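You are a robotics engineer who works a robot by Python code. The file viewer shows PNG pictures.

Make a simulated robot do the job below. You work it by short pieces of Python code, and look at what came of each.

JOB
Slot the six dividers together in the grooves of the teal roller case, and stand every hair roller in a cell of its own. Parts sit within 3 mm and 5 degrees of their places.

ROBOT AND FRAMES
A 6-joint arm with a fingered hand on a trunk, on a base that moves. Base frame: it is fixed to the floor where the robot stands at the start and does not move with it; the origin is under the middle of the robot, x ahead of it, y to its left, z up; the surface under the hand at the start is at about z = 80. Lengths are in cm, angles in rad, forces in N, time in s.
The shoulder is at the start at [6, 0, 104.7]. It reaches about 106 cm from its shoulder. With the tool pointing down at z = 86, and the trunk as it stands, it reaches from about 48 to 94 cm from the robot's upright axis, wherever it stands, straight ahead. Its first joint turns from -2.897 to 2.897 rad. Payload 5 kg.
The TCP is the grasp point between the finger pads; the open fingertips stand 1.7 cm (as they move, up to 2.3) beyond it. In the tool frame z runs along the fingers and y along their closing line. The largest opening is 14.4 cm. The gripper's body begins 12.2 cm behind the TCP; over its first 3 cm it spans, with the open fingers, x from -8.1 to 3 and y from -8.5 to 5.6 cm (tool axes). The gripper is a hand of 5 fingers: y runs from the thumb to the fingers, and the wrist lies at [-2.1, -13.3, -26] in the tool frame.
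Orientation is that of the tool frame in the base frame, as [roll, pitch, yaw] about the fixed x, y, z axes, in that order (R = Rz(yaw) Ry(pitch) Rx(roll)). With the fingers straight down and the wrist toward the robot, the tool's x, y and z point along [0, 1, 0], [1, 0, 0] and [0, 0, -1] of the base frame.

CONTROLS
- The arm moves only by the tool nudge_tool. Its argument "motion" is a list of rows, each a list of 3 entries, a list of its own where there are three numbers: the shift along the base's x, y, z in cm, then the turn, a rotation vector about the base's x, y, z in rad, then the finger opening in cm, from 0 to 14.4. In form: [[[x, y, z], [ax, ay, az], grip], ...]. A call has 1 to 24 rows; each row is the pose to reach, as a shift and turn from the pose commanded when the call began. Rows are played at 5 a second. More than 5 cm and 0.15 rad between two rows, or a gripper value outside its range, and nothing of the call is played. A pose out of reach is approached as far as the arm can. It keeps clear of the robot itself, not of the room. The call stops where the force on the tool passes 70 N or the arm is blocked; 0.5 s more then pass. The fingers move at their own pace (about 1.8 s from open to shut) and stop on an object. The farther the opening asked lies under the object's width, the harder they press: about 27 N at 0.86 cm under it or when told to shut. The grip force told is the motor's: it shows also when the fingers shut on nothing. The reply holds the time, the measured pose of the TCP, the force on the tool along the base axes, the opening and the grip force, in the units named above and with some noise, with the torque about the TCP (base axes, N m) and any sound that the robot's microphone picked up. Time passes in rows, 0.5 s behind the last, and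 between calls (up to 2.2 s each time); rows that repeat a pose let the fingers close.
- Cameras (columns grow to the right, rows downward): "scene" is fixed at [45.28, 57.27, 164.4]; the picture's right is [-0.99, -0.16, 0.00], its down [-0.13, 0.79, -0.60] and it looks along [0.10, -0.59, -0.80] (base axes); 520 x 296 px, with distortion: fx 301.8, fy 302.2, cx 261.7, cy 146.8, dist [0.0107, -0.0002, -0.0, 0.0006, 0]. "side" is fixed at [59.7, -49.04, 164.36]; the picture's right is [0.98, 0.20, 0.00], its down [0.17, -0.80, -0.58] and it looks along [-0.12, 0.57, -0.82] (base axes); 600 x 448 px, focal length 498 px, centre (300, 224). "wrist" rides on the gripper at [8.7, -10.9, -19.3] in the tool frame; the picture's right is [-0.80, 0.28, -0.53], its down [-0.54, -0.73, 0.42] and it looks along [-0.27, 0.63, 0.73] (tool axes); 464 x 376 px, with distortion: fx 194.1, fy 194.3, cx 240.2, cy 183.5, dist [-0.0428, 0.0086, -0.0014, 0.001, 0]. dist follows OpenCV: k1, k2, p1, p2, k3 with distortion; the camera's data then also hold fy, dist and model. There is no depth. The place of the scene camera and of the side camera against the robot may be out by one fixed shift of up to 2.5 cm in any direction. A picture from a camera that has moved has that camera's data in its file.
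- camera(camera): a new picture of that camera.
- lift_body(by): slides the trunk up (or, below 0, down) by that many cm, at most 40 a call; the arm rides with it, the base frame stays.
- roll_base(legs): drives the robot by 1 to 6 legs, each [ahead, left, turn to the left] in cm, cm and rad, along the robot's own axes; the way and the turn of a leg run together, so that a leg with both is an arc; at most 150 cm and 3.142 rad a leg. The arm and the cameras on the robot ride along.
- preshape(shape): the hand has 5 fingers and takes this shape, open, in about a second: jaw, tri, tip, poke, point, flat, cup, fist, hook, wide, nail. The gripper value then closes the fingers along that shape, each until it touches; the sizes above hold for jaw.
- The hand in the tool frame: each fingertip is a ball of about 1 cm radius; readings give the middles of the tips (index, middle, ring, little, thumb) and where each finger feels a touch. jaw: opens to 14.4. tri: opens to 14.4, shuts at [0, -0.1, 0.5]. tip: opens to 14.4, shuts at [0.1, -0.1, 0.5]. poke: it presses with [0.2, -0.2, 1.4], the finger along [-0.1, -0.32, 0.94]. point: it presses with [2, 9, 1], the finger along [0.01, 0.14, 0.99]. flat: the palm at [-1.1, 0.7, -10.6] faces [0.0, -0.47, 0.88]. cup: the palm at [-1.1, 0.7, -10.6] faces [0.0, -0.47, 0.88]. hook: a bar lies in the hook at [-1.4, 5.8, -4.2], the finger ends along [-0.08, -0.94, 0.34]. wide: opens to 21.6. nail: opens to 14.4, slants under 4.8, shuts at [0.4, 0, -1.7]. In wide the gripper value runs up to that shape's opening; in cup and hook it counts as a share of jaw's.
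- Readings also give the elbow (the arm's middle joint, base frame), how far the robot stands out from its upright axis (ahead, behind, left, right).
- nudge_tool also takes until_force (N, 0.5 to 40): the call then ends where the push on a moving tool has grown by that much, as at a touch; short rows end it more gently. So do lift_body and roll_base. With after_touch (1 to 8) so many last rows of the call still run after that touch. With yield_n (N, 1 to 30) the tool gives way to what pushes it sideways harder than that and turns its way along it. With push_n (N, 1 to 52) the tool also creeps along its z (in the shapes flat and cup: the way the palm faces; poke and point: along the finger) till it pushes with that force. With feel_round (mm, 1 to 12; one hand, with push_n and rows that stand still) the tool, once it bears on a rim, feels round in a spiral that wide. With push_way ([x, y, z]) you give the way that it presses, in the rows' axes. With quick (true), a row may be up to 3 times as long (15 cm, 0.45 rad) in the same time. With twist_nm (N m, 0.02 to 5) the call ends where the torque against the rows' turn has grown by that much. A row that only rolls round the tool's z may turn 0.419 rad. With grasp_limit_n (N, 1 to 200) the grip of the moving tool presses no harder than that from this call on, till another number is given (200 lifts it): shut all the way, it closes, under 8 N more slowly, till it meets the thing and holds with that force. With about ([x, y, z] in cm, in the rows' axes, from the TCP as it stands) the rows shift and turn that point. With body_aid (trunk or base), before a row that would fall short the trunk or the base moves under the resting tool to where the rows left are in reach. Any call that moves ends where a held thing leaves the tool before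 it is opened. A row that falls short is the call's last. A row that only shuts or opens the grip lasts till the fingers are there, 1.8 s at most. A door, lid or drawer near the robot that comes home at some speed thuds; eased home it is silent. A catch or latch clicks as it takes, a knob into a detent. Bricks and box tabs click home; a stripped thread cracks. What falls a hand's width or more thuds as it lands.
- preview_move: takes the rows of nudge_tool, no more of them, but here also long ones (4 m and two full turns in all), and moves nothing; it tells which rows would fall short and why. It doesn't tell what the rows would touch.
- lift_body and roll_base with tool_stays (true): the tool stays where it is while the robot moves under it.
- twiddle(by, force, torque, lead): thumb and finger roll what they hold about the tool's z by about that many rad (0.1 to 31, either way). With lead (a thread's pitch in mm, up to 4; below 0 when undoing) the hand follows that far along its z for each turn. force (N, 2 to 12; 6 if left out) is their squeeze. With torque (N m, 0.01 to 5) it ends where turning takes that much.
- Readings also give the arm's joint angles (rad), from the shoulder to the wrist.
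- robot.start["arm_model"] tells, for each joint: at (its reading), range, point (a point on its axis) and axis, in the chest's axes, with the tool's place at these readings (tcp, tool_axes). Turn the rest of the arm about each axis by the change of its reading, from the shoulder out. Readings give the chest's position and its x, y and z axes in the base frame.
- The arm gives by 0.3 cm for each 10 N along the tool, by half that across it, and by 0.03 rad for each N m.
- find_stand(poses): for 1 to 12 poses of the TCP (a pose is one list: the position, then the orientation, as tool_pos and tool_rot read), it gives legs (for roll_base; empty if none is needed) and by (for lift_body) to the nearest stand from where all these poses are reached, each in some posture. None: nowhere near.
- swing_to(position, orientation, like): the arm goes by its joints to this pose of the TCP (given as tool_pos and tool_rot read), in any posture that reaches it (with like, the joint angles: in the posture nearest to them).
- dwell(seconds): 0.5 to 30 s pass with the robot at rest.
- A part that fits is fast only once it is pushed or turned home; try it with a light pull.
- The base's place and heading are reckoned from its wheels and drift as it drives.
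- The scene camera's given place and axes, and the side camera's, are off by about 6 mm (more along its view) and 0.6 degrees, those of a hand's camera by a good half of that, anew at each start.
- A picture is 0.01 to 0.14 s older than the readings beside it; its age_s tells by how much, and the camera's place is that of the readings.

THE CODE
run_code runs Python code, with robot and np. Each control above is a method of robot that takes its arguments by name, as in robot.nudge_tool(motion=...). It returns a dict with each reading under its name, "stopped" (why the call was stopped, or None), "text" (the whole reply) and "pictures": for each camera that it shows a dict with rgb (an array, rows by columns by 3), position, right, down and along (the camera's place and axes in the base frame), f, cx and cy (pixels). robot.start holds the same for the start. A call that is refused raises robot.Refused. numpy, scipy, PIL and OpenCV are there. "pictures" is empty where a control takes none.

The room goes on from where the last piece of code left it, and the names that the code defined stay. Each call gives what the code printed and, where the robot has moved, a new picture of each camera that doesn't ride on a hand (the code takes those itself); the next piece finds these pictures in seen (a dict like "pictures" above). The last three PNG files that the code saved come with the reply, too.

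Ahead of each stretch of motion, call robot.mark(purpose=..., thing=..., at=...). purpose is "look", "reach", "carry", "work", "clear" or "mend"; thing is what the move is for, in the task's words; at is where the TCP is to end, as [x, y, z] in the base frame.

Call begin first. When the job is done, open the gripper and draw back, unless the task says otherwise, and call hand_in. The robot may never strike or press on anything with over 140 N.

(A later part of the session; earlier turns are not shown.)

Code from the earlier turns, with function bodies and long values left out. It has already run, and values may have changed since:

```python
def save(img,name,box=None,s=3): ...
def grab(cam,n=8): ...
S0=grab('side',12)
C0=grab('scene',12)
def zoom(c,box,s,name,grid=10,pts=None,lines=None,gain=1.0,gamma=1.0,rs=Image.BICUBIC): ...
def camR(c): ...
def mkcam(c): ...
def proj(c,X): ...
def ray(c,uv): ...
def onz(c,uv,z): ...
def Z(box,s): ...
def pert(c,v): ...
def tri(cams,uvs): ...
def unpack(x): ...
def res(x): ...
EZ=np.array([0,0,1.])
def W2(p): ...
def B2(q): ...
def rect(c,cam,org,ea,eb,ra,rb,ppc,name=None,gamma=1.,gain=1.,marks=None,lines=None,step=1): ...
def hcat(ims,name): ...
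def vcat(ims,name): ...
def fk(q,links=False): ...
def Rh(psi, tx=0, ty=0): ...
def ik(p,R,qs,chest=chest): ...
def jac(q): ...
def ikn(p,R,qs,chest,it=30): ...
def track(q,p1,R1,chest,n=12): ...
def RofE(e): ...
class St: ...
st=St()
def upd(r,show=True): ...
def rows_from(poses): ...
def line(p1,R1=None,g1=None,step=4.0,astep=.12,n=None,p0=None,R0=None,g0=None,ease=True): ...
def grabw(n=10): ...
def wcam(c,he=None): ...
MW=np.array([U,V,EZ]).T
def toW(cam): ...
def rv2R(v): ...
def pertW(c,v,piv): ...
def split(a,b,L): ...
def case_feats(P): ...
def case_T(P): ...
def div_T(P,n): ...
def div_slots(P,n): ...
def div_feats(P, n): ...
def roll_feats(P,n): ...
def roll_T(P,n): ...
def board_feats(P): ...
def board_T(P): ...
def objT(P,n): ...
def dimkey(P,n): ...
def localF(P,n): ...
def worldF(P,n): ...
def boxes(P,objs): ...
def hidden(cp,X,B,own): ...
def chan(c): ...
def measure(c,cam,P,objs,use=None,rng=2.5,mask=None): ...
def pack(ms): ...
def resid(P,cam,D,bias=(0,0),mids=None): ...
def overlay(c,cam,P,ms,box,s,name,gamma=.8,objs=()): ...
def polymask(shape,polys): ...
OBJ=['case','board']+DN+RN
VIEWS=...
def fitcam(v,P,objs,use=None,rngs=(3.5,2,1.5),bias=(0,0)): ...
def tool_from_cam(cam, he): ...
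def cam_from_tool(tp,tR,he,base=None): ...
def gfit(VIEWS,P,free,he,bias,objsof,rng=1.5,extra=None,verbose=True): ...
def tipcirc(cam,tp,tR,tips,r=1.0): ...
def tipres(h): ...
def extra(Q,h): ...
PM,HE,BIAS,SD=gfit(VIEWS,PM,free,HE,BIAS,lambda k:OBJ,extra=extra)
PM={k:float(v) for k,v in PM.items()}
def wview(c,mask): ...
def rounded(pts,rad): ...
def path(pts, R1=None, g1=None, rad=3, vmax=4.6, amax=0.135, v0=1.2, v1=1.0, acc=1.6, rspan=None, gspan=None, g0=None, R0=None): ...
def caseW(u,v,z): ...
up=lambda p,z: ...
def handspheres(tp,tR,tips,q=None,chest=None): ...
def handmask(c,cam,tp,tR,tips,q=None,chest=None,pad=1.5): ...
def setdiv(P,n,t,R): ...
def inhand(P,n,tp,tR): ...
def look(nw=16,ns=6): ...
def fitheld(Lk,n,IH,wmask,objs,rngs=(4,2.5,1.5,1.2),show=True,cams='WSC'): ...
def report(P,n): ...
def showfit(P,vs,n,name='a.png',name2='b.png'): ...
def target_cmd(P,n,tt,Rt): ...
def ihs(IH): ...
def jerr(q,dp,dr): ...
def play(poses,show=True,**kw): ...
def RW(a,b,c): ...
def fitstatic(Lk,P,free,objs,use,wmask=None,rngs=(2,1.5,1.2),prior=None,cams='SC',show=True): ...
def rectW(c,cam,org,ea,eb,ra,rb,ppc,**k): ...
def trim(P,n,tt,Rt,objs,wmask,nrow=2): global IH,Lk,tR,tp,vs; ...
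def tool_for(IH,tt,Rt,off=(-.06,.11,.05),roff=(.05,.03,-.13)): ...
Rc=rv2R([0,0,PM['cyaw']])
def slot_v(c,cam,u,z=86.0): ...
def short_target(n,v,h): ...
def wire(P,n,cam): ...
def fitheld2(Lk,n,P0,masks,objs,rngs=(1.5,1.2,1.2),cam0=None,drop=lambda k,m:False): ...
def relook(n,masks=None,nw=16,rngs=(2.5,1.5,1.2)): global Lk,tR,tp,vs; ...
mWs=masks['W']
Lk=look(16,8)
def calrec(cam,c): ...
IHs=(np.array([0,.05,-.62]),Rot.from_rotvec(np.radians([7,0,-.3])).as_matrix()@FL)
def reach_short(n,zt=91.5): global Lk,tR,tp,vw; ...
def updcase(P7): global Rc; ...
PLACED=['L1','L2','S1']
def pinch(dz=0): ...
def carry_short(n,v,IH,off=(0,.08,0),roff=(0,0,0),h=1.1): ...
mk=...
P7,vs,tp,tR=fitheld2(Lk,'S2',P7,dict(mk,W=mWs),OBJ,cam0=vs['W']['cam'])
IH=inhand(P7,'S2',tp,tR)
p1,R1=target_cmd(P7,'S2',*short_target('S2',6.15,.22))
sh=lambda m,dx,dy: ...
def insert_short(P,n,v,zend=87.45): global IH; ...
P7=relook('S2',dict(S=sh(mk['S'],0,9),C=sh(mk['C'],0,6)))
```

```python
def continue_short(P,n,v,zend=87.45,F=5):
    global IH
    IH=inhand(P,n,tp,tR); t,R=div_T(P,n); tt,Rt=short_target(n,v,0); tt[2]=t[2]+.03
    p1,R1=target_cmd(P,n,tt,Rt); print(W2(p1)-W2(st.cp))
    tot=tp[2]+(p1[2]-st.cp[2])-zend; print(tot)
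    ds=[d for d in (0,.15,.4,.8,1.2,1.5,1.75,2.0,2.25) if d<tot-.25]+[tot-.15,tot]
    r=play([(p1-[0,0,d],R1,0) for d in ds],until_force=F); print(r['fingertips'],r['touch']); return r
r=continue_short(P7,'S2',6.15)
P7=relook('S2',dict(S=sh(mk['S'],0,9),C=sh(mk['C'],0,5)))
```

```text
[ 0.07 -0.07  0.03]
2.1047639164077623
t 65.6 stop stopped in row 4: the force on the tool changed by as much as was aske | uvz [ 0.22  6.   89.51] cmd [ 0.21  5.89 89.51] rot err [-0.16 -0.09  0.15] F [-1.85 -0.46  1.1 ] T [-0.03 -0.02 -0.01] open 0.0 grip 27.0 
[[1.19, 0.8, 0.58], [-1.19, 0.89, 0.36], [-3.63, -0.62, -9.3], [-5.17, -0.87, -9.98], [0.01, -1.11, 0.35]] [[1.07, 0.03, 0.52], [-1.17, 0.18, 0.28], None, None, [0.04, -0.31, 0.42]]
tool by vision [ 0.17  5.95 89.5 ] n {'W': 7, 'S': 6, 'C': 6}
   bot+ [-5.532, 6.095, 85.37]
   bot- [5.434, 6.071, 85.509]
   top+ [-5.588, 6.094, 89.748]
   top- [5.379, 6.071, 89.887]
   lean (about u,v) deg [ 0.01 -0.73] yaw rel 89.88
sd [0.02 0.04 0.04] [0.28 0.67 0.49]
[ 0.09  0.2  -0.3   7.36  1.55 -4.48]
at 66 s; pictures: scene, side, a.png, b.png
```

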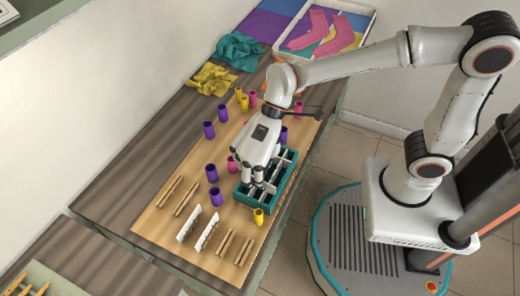

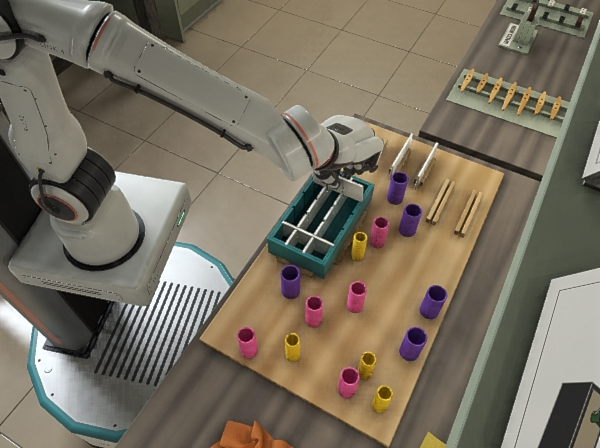

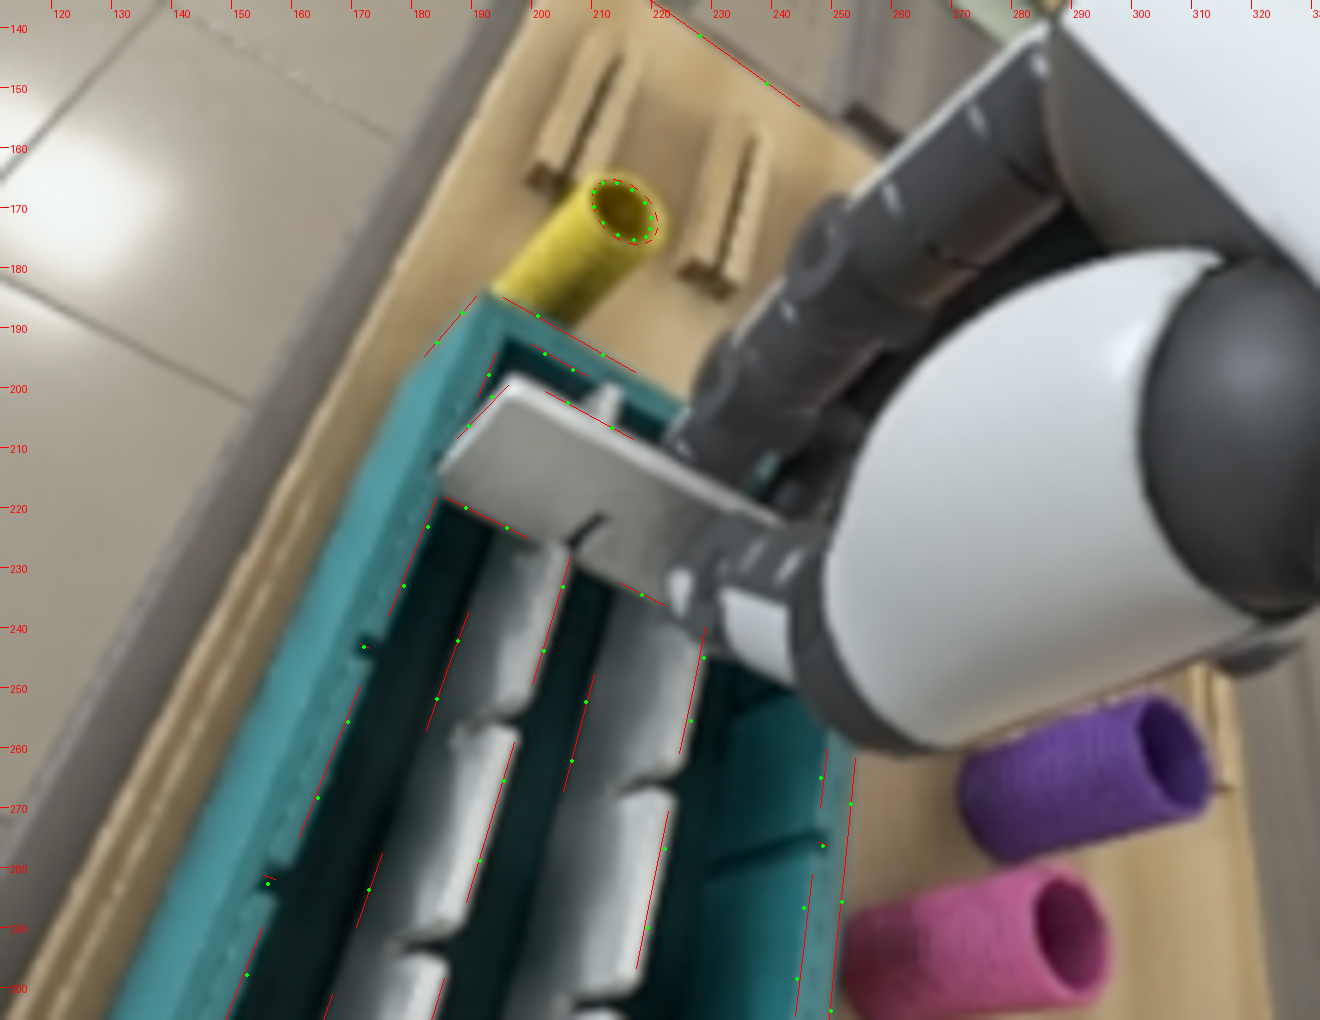

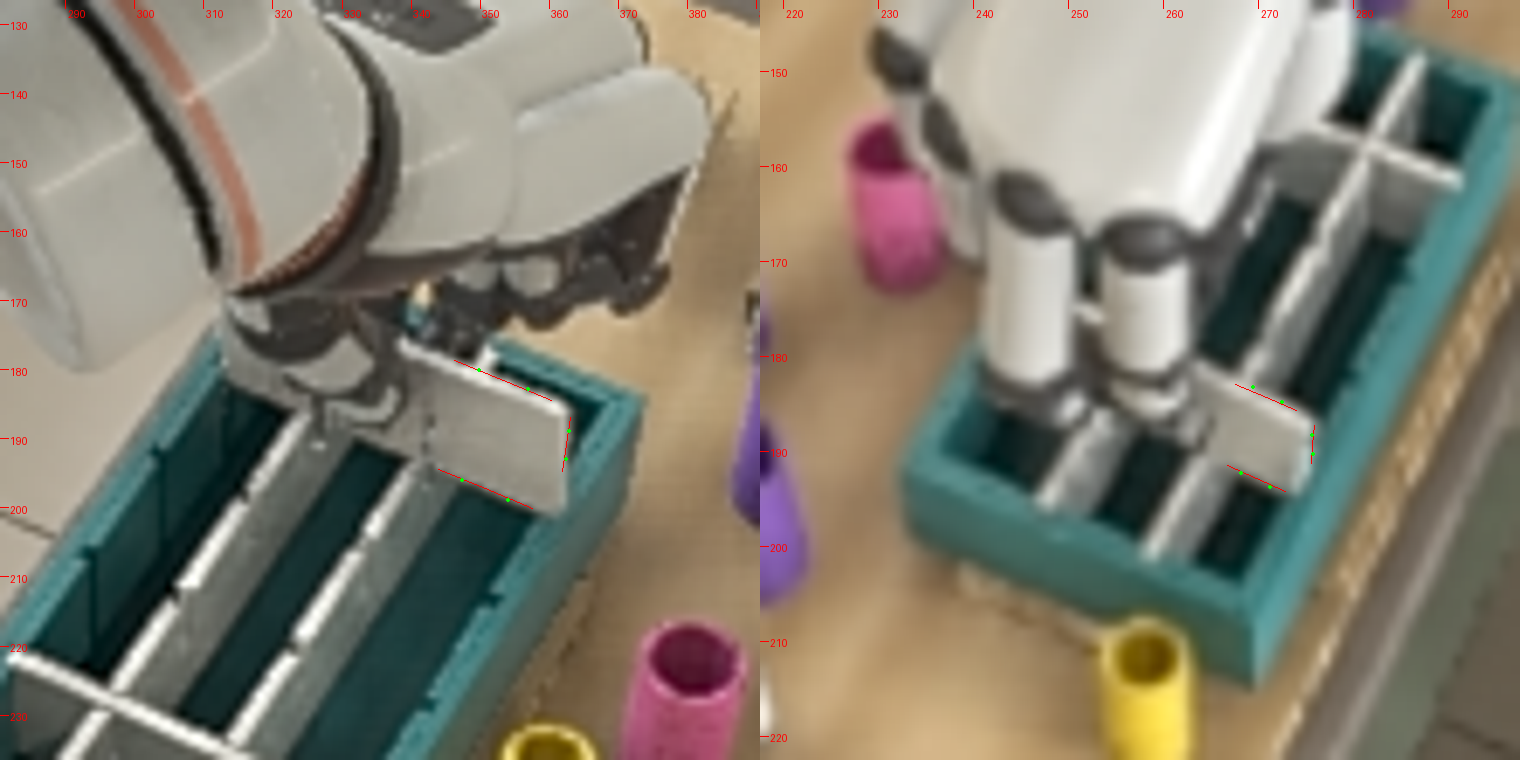

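```python
r=upd(robot.dwell(seconds=1.0)); print(MW.T@r['mean force'])
Lk=look(40,16); vw=dict(c=Lk['W'],cam=vs['W']['cam'],mask=mWs); fitcam(vw,PM,OBJ,use=[o for o in OBJ if o!='S2'],bias=BIAS[2],rngs=(1.5,1.2))
hcat([zoom(Lk['W'],(172,190,222,240),16,None,gamma=.7),zoom(Lk['S'],(335,170,375,210),20,None,gamma=.7)],'a.png')
# near wall seen face-on from the wrist camera, and the far wall's grooves
ims=[rectW(Lk['W'],vw['cam'],caseW(5.22,0,0),Rc[:,1],EZ,(-4,8),(81,87.5),90,gamma=.6),rectW(VIEWS['W1']['c'],VIEWS['W1']['cam'],np.array([5.22+.14,.086,0]),Rc[:,1],EZ,(-8,4),(81,87.5),90,gamma=.6)]
vcat(ims,'b.png')
rectW(Lk['W'],vw['cam'],caseW(0,0,85.99),Rc[:,1],-Rc[:,0],(-5,9),(-7,7),85,gamma=.6,name='c.png')
```

```text
t 66.6 stop None uvz [ 0.23  6.   89.52] rot err deg [ 1.74 -8.06 84.93] F(uvz) [-1.34 -0.41  2.  ] T [-0.01 -0.03  0.01] open 0.0 grip 26.9
[-1.72 -0.23  1.45]
at 67 s; pictures: scene, side, a.png, b.png, c.png
```

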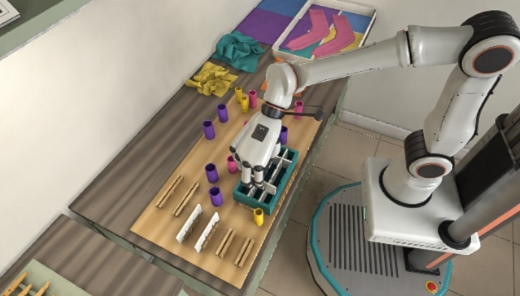

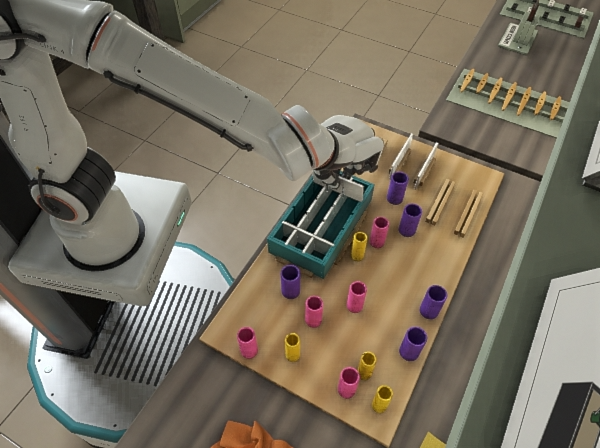

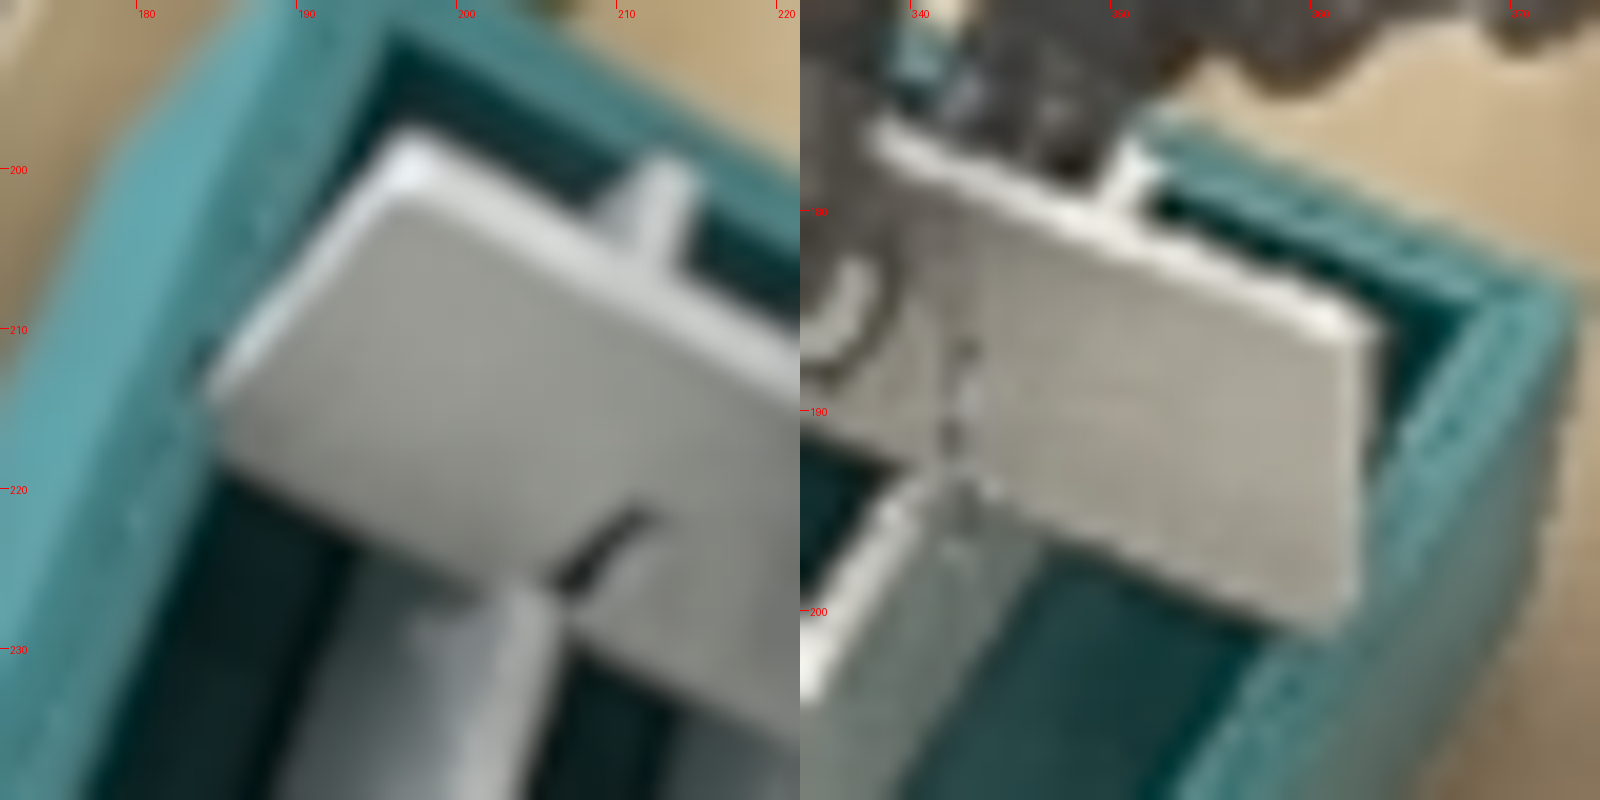

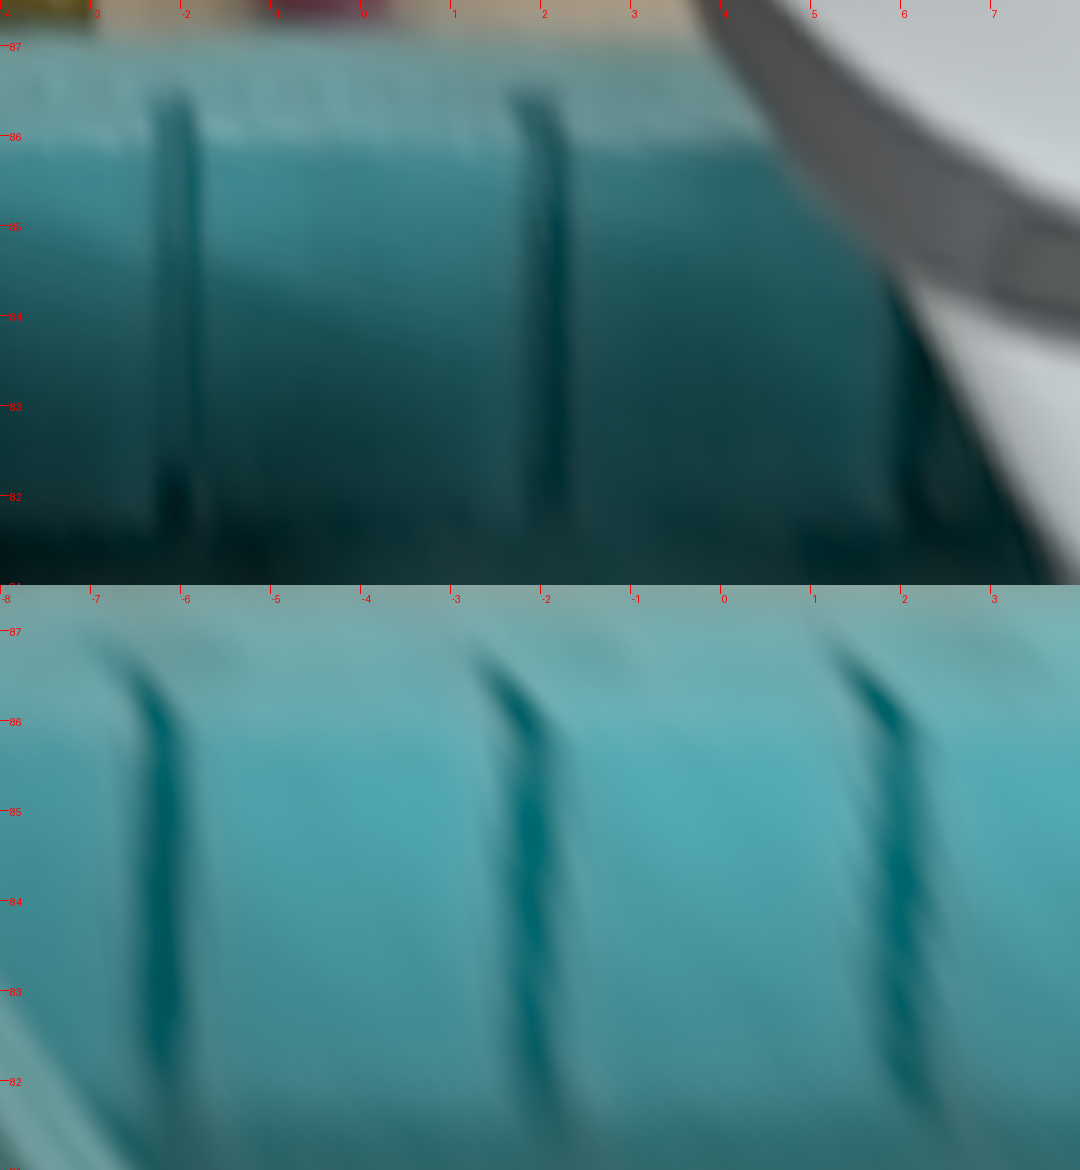

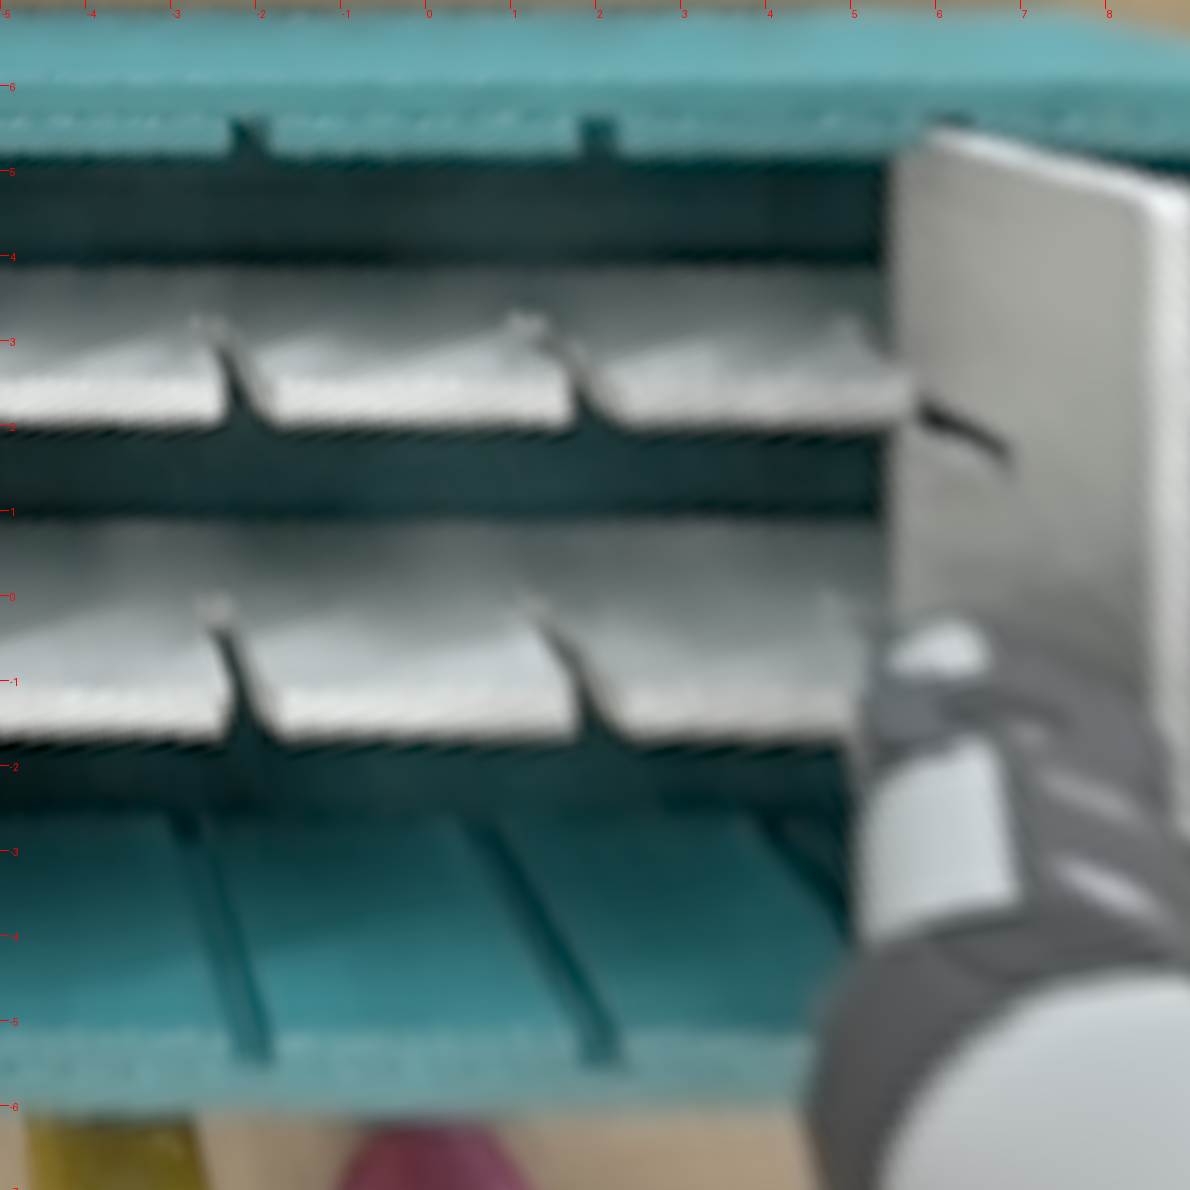

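```python
p1=st.cp+MW@np.array([-.13,.04,.04]); R1=RW(0,.3,.2)@st.cR; tot=89.5+.04-87.45
r=play([(p1-[0,0,d],R1,0) for d in (0,0,.15,.4,.8,1.2,1.5,1.75,tot-.15,tot)],until_force=5); print(r['fingertips'],r['touch'])
P7=relook('S2',dict(S=sh(mk['S'],0,9),C=sh(mk['C'],0,5)))
```

```text
t 68.2 stop stopped in row 5: the force on the tool changed by as much as was aske | uvz [ 0.16  6.05 89.52] cmd [ 0.08  5.93 89.52] rot err [-0.28 -0.38 -0.23] F [-0.28 -1.13  0.8 ] T [-0.05 -0.06  0.  ] open 0.0 grip 27.1 
[[1.19, 0.8, 0.58], [-1.26, 0.83, 0.51], [-3.63, -0.62, -9.3], [-5.17, -0.87, -9.98], [0.02, -1.03, 0.36]] [[1.25, 0.11, 0.52], [-1.35, 0.2, 0.45], None, None, [0.0, -0.37, 0.38]]
tool by vision [ 0.14  6.05 89.49] n {'W': 7, 'S': 6, 'C': 6}
   bot+ [-5.55, 6.054, 85.379]
   bot- [5.416, 6.194, 85.426]
   top+ [-5.571, 6.185, 89.755]
   top- [5.395, 6.325, 89.803]
   lean (about u,v) deg [-1.71 -0.26] yaw rel 90.73
sd [0.02 0.04 0.05] [0.27 0.7  0.55]
[ 0.05  0.28 -0.26  9.05  2.06 -5.39]
at 68 s; pictures: scene, side, a.png, b.png
```

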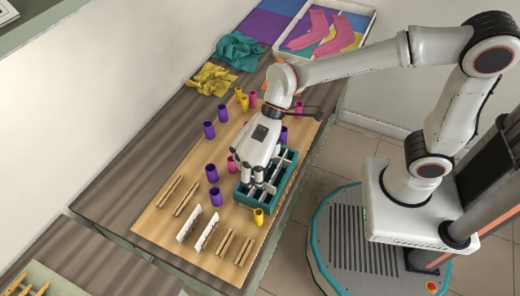

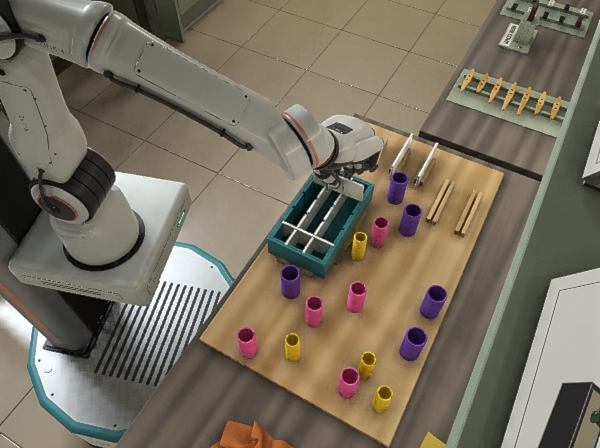

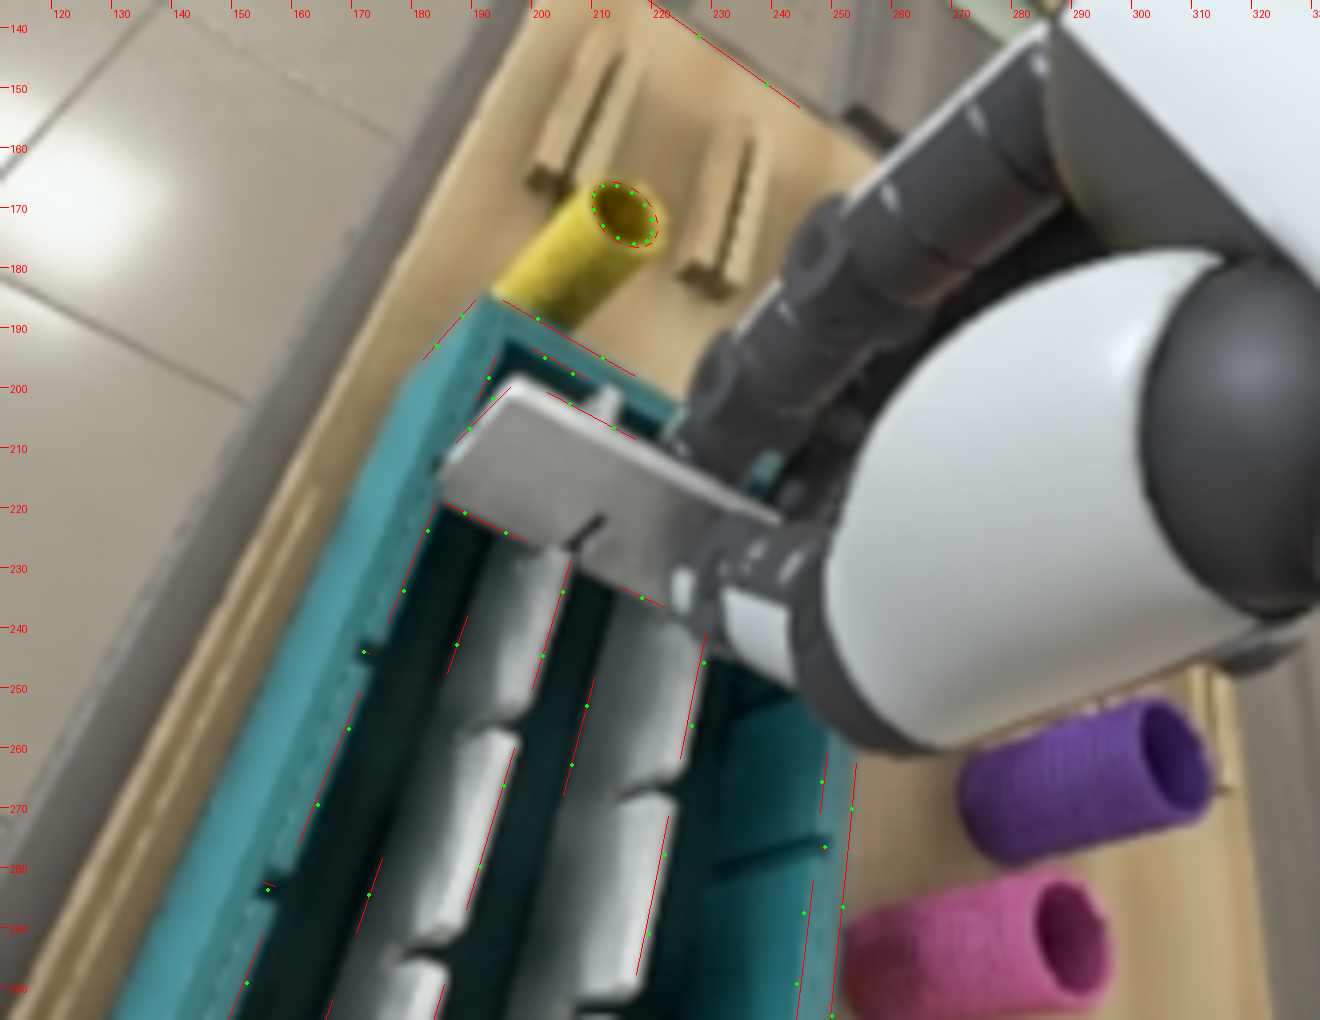

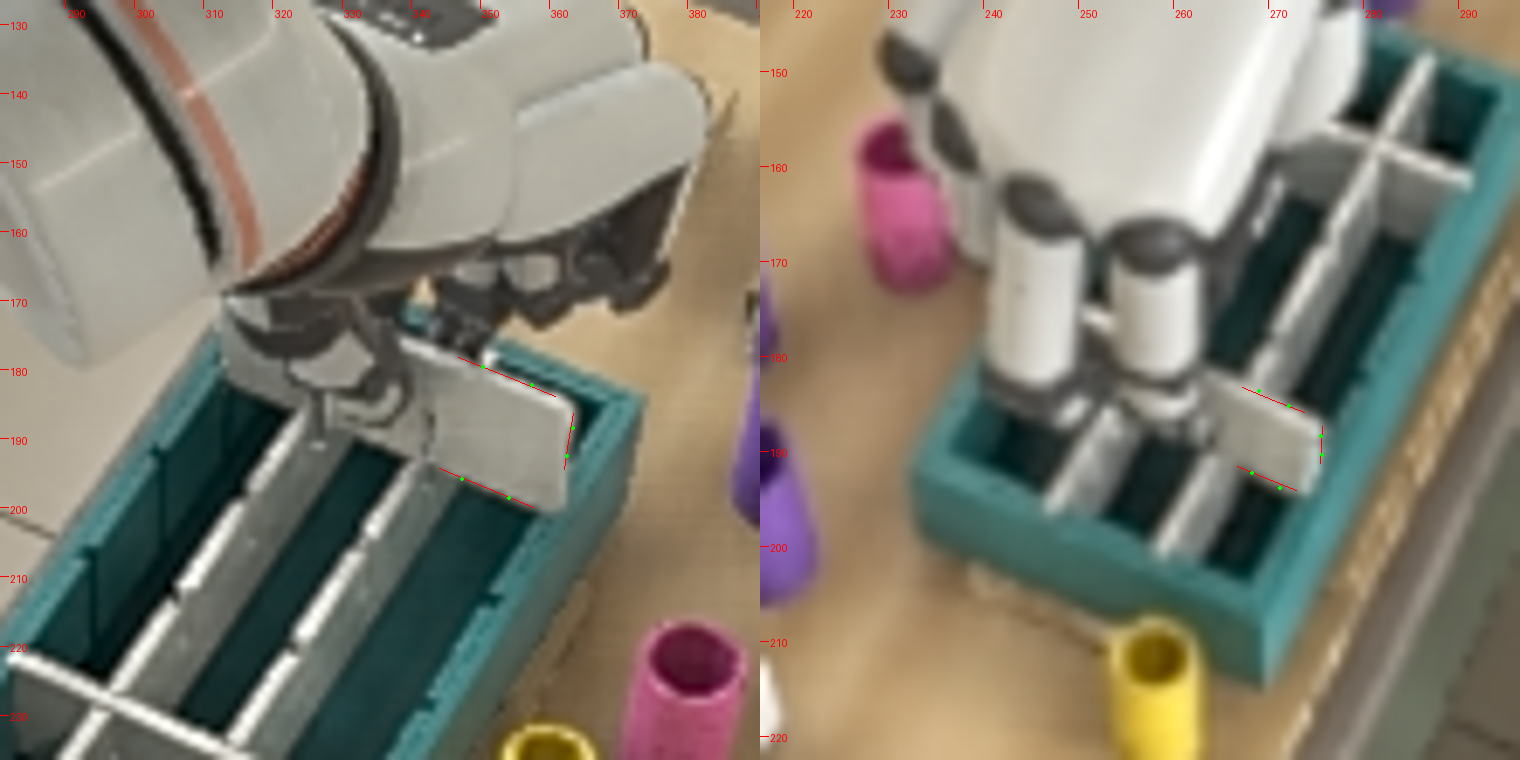

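```python
robot.mark(purpose='mend',thing='short divider',at=(st.cp-[0,0,2]).round(1).tolist())
p1=st.cp.copy(); R1=RW(.8,0,0)@st.cR
offs=[(-.1,-.06),(-.2,-.12),(-.2,-.24),(-.12,-.3),(-.04,-.2),(-.04,-.08),(-.1,.03),(-.18,0),(-.1,-.1),(-.06,-.1)]
poses=[(p1+MW@np.array([a,b,0]),R1,0) for a,b in offs]
r=robot.nudge_tool(motion=rows_from(poses),push_n=2,push_way=[0,0,-1]); upd(r); print(r['text'])
st.cp=np.array([poses[-1][0][0],poses[-1][0][1],st.p[2]]); st.cR=R1
IH=inhand(P7,'S2',tp,tR)
P7=relook('S2',dict(S=sh(mk['S'],0,9),C=sh(mk['C'],0,5)))
```

```text
t 70.3 stop None uvz [ 0.06  6.02 89.2 ] rot err deg [ 2.6  -8.84 85.  ] F(uvz) [-0.6  -0.08  2.2 ] T [ 0.02 -0.07 -0.01] open 0.0 grip 26.8
time_s: 70.3
tool_pos: [53.17, 14.09, 89.42]
tool_rot: [2.997, 0.023, 2.757]
ft_force: [-0.6, 0.1, 2.2]
wrist_torque: [0.0, -0.07, -0.01]
opening: 0.0
grip_force: 26.8
shape: tri
fingertips: [[1.17, 0.74, 0.61], [-1.38, 0.89, 0.5], [-3.63, -0.62, -9.3], [-5.17, -0.87, -9.98], [-0.16, -1.02, 0.35]]
touch: [[1.18, 0.09, 0.5], [-1.44, 0.22, 0.37], -, -, [0.01, -0.26, 0.35]]
joint angles: [0.056, -0.007, 0.0, 2.037, 0.585, 1.185, -2.046]
elbow: [9.65, -0.16, 127.99]
joints allow a turn about the tool's z of: [0.698, -1.047]
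trunk travel left (down, up): [-33.7, 25.3]
robot x, y, heading: [0.08, -0.04, 0.0]
stands out: [61.6, 31.9, 31.9, 31.9]
chest position: [0.11, 0.03, 92.82]
chest axes: [[1.0, 0.0, -0.0006], [0.0, 1.0, -0.0005], [0.0006, 0.0005, 1.0]]
tool by vision [-0.02  5.95 89.4 ] n {'W': 6, 'S': 7, 'C': 5}
   bot+ [-5.632, 6.048, 85.222]
   bot- [5.331, 6.268, 85.378]
   top+ [-5.694, 6.009, 89.6]
   top- [5.27, 6.229, 89.756]
   lean (about u,v) deg [ 0.51 -0.81] yaw rel 91.15
sd [0.02 0.04 0.05] [0.29 0.66 0.51]
[ 0.02  0.25 -0.25  7.92  1.3  -5.81]
at 70 s; pictures: scene, side, a.png, b.png
```

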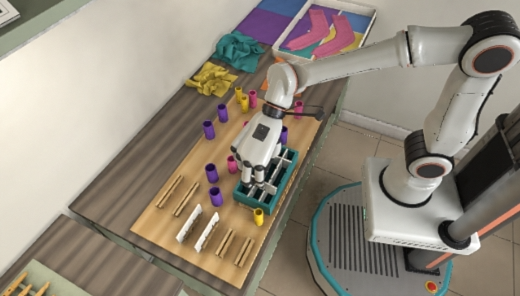

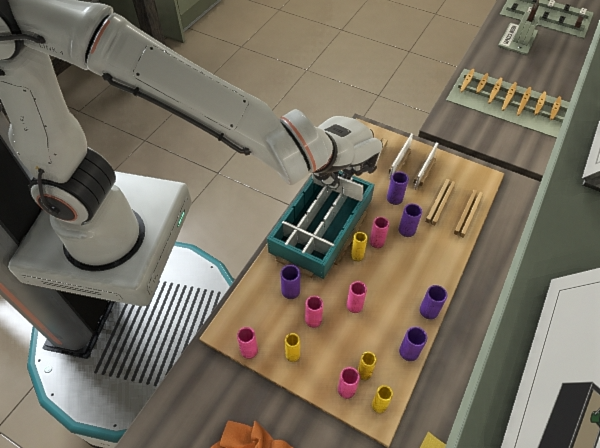

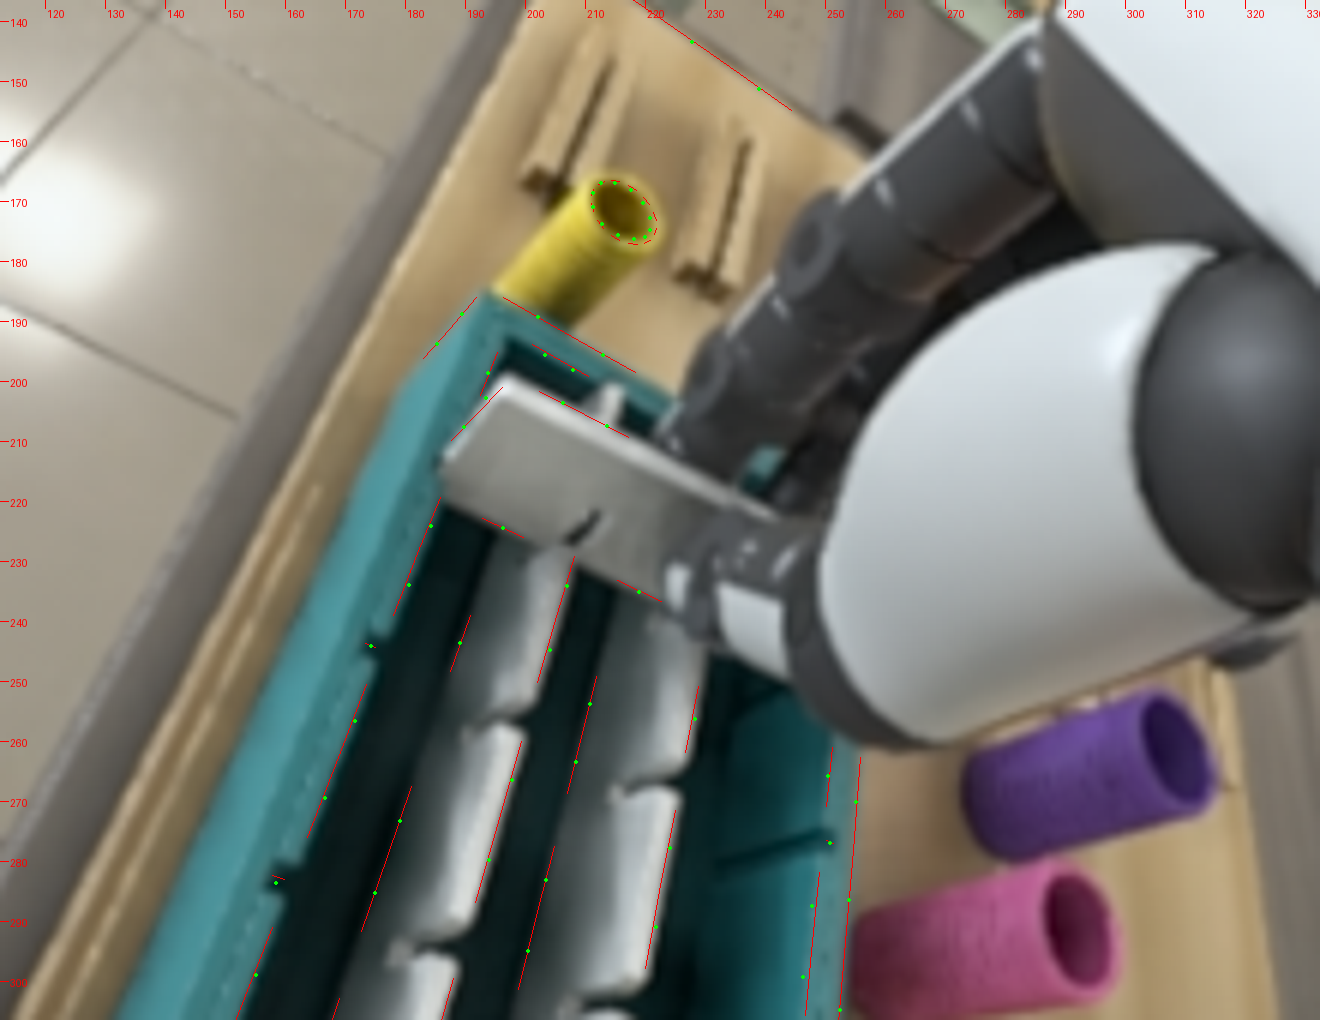

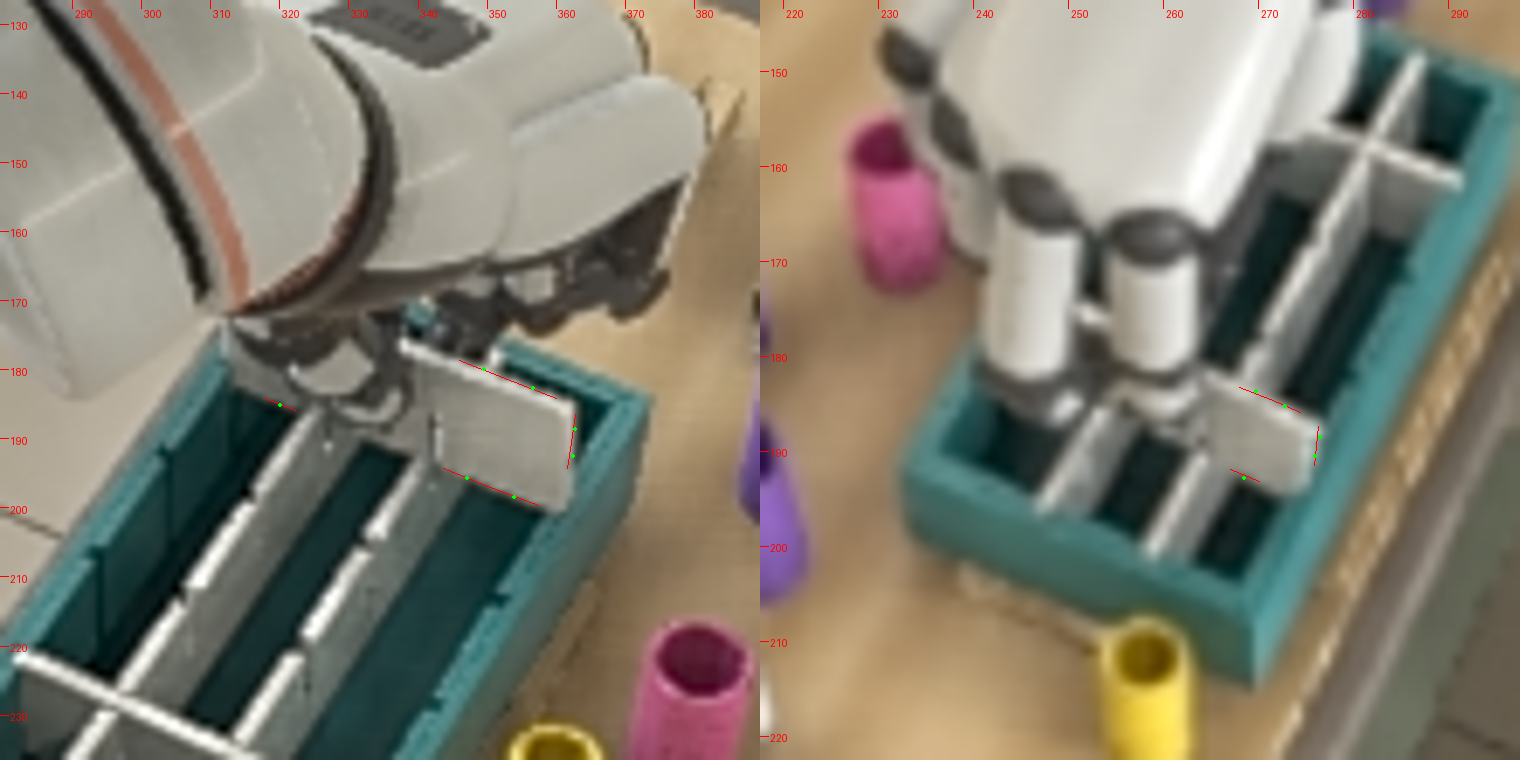

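```python
IH=inhand(P7,'S2',tp,tR)
st.cp=np.array([st.cp[0],st.cp[1],st.p[2]+.05])
p1=st.cp+MW@np.array([.02,-.07,.3]); R1=RW(0,-.8,-1.3)@st.cR
r=play([(st.cp+[0,0,.25],RW(0,-.8,0)@st.cR,0),(p1,R1,0),(p1,R1,0)]); r=upd(robot.dwell(seconds=.5),False); print(MW.T@r['mean force'])
mk2=dict(S=polymask(S0['rgb'].shape,[[(280,120),(400,120),(400,176),(352,178),(341,174),(340,192),(324,187),(322,180),(312,178),(280,170)]]),C=sh(mk['C'],0,3))
P7=relook('S2',dict(mk2),nw=24)
Pc,_=fitstatic(Lk,PM,['cu','cv','cyaw'],OBJ,['case'])
```

```text
t 71.0 stop  | uvz [ 0.05  5.73 89.59] cmd [ 0.04  5.76 89.55] rot err [-0.22  0.35  0.06] F [-0.23 -0.28 -0.4 ] T [ 0.02 -0.   -0.01] open 0.0 grip 27.1 
[-0.06  0.35 -0.01]
tool by vision [ 0.04  5.8  89.63] n {'W': 6, 'S': 8, 'C': 6}
   bot+ [-5.614, 6.037, 85.514]
   bot- [5.353, 6.009, 85.496]
   top+ [-5.607, 5.997, 89.892]
   top- [5.36, 5.969, 89.874]
   lean (about u,v) deg [0.52 0.09] yaw rel 89.85
sd [0.02 0.04 0.05] [0.31 0.73 0.54]
[-0.    0.25 -0.22  7.74  2.63 -5.44]
{'cu': (0.1541, 0.007), 'cv': (0.048, 0.009), 'cyaw': (-0.0034, 0.001)}
at 72 s; pictures: scene, side, a.png, b.png
```

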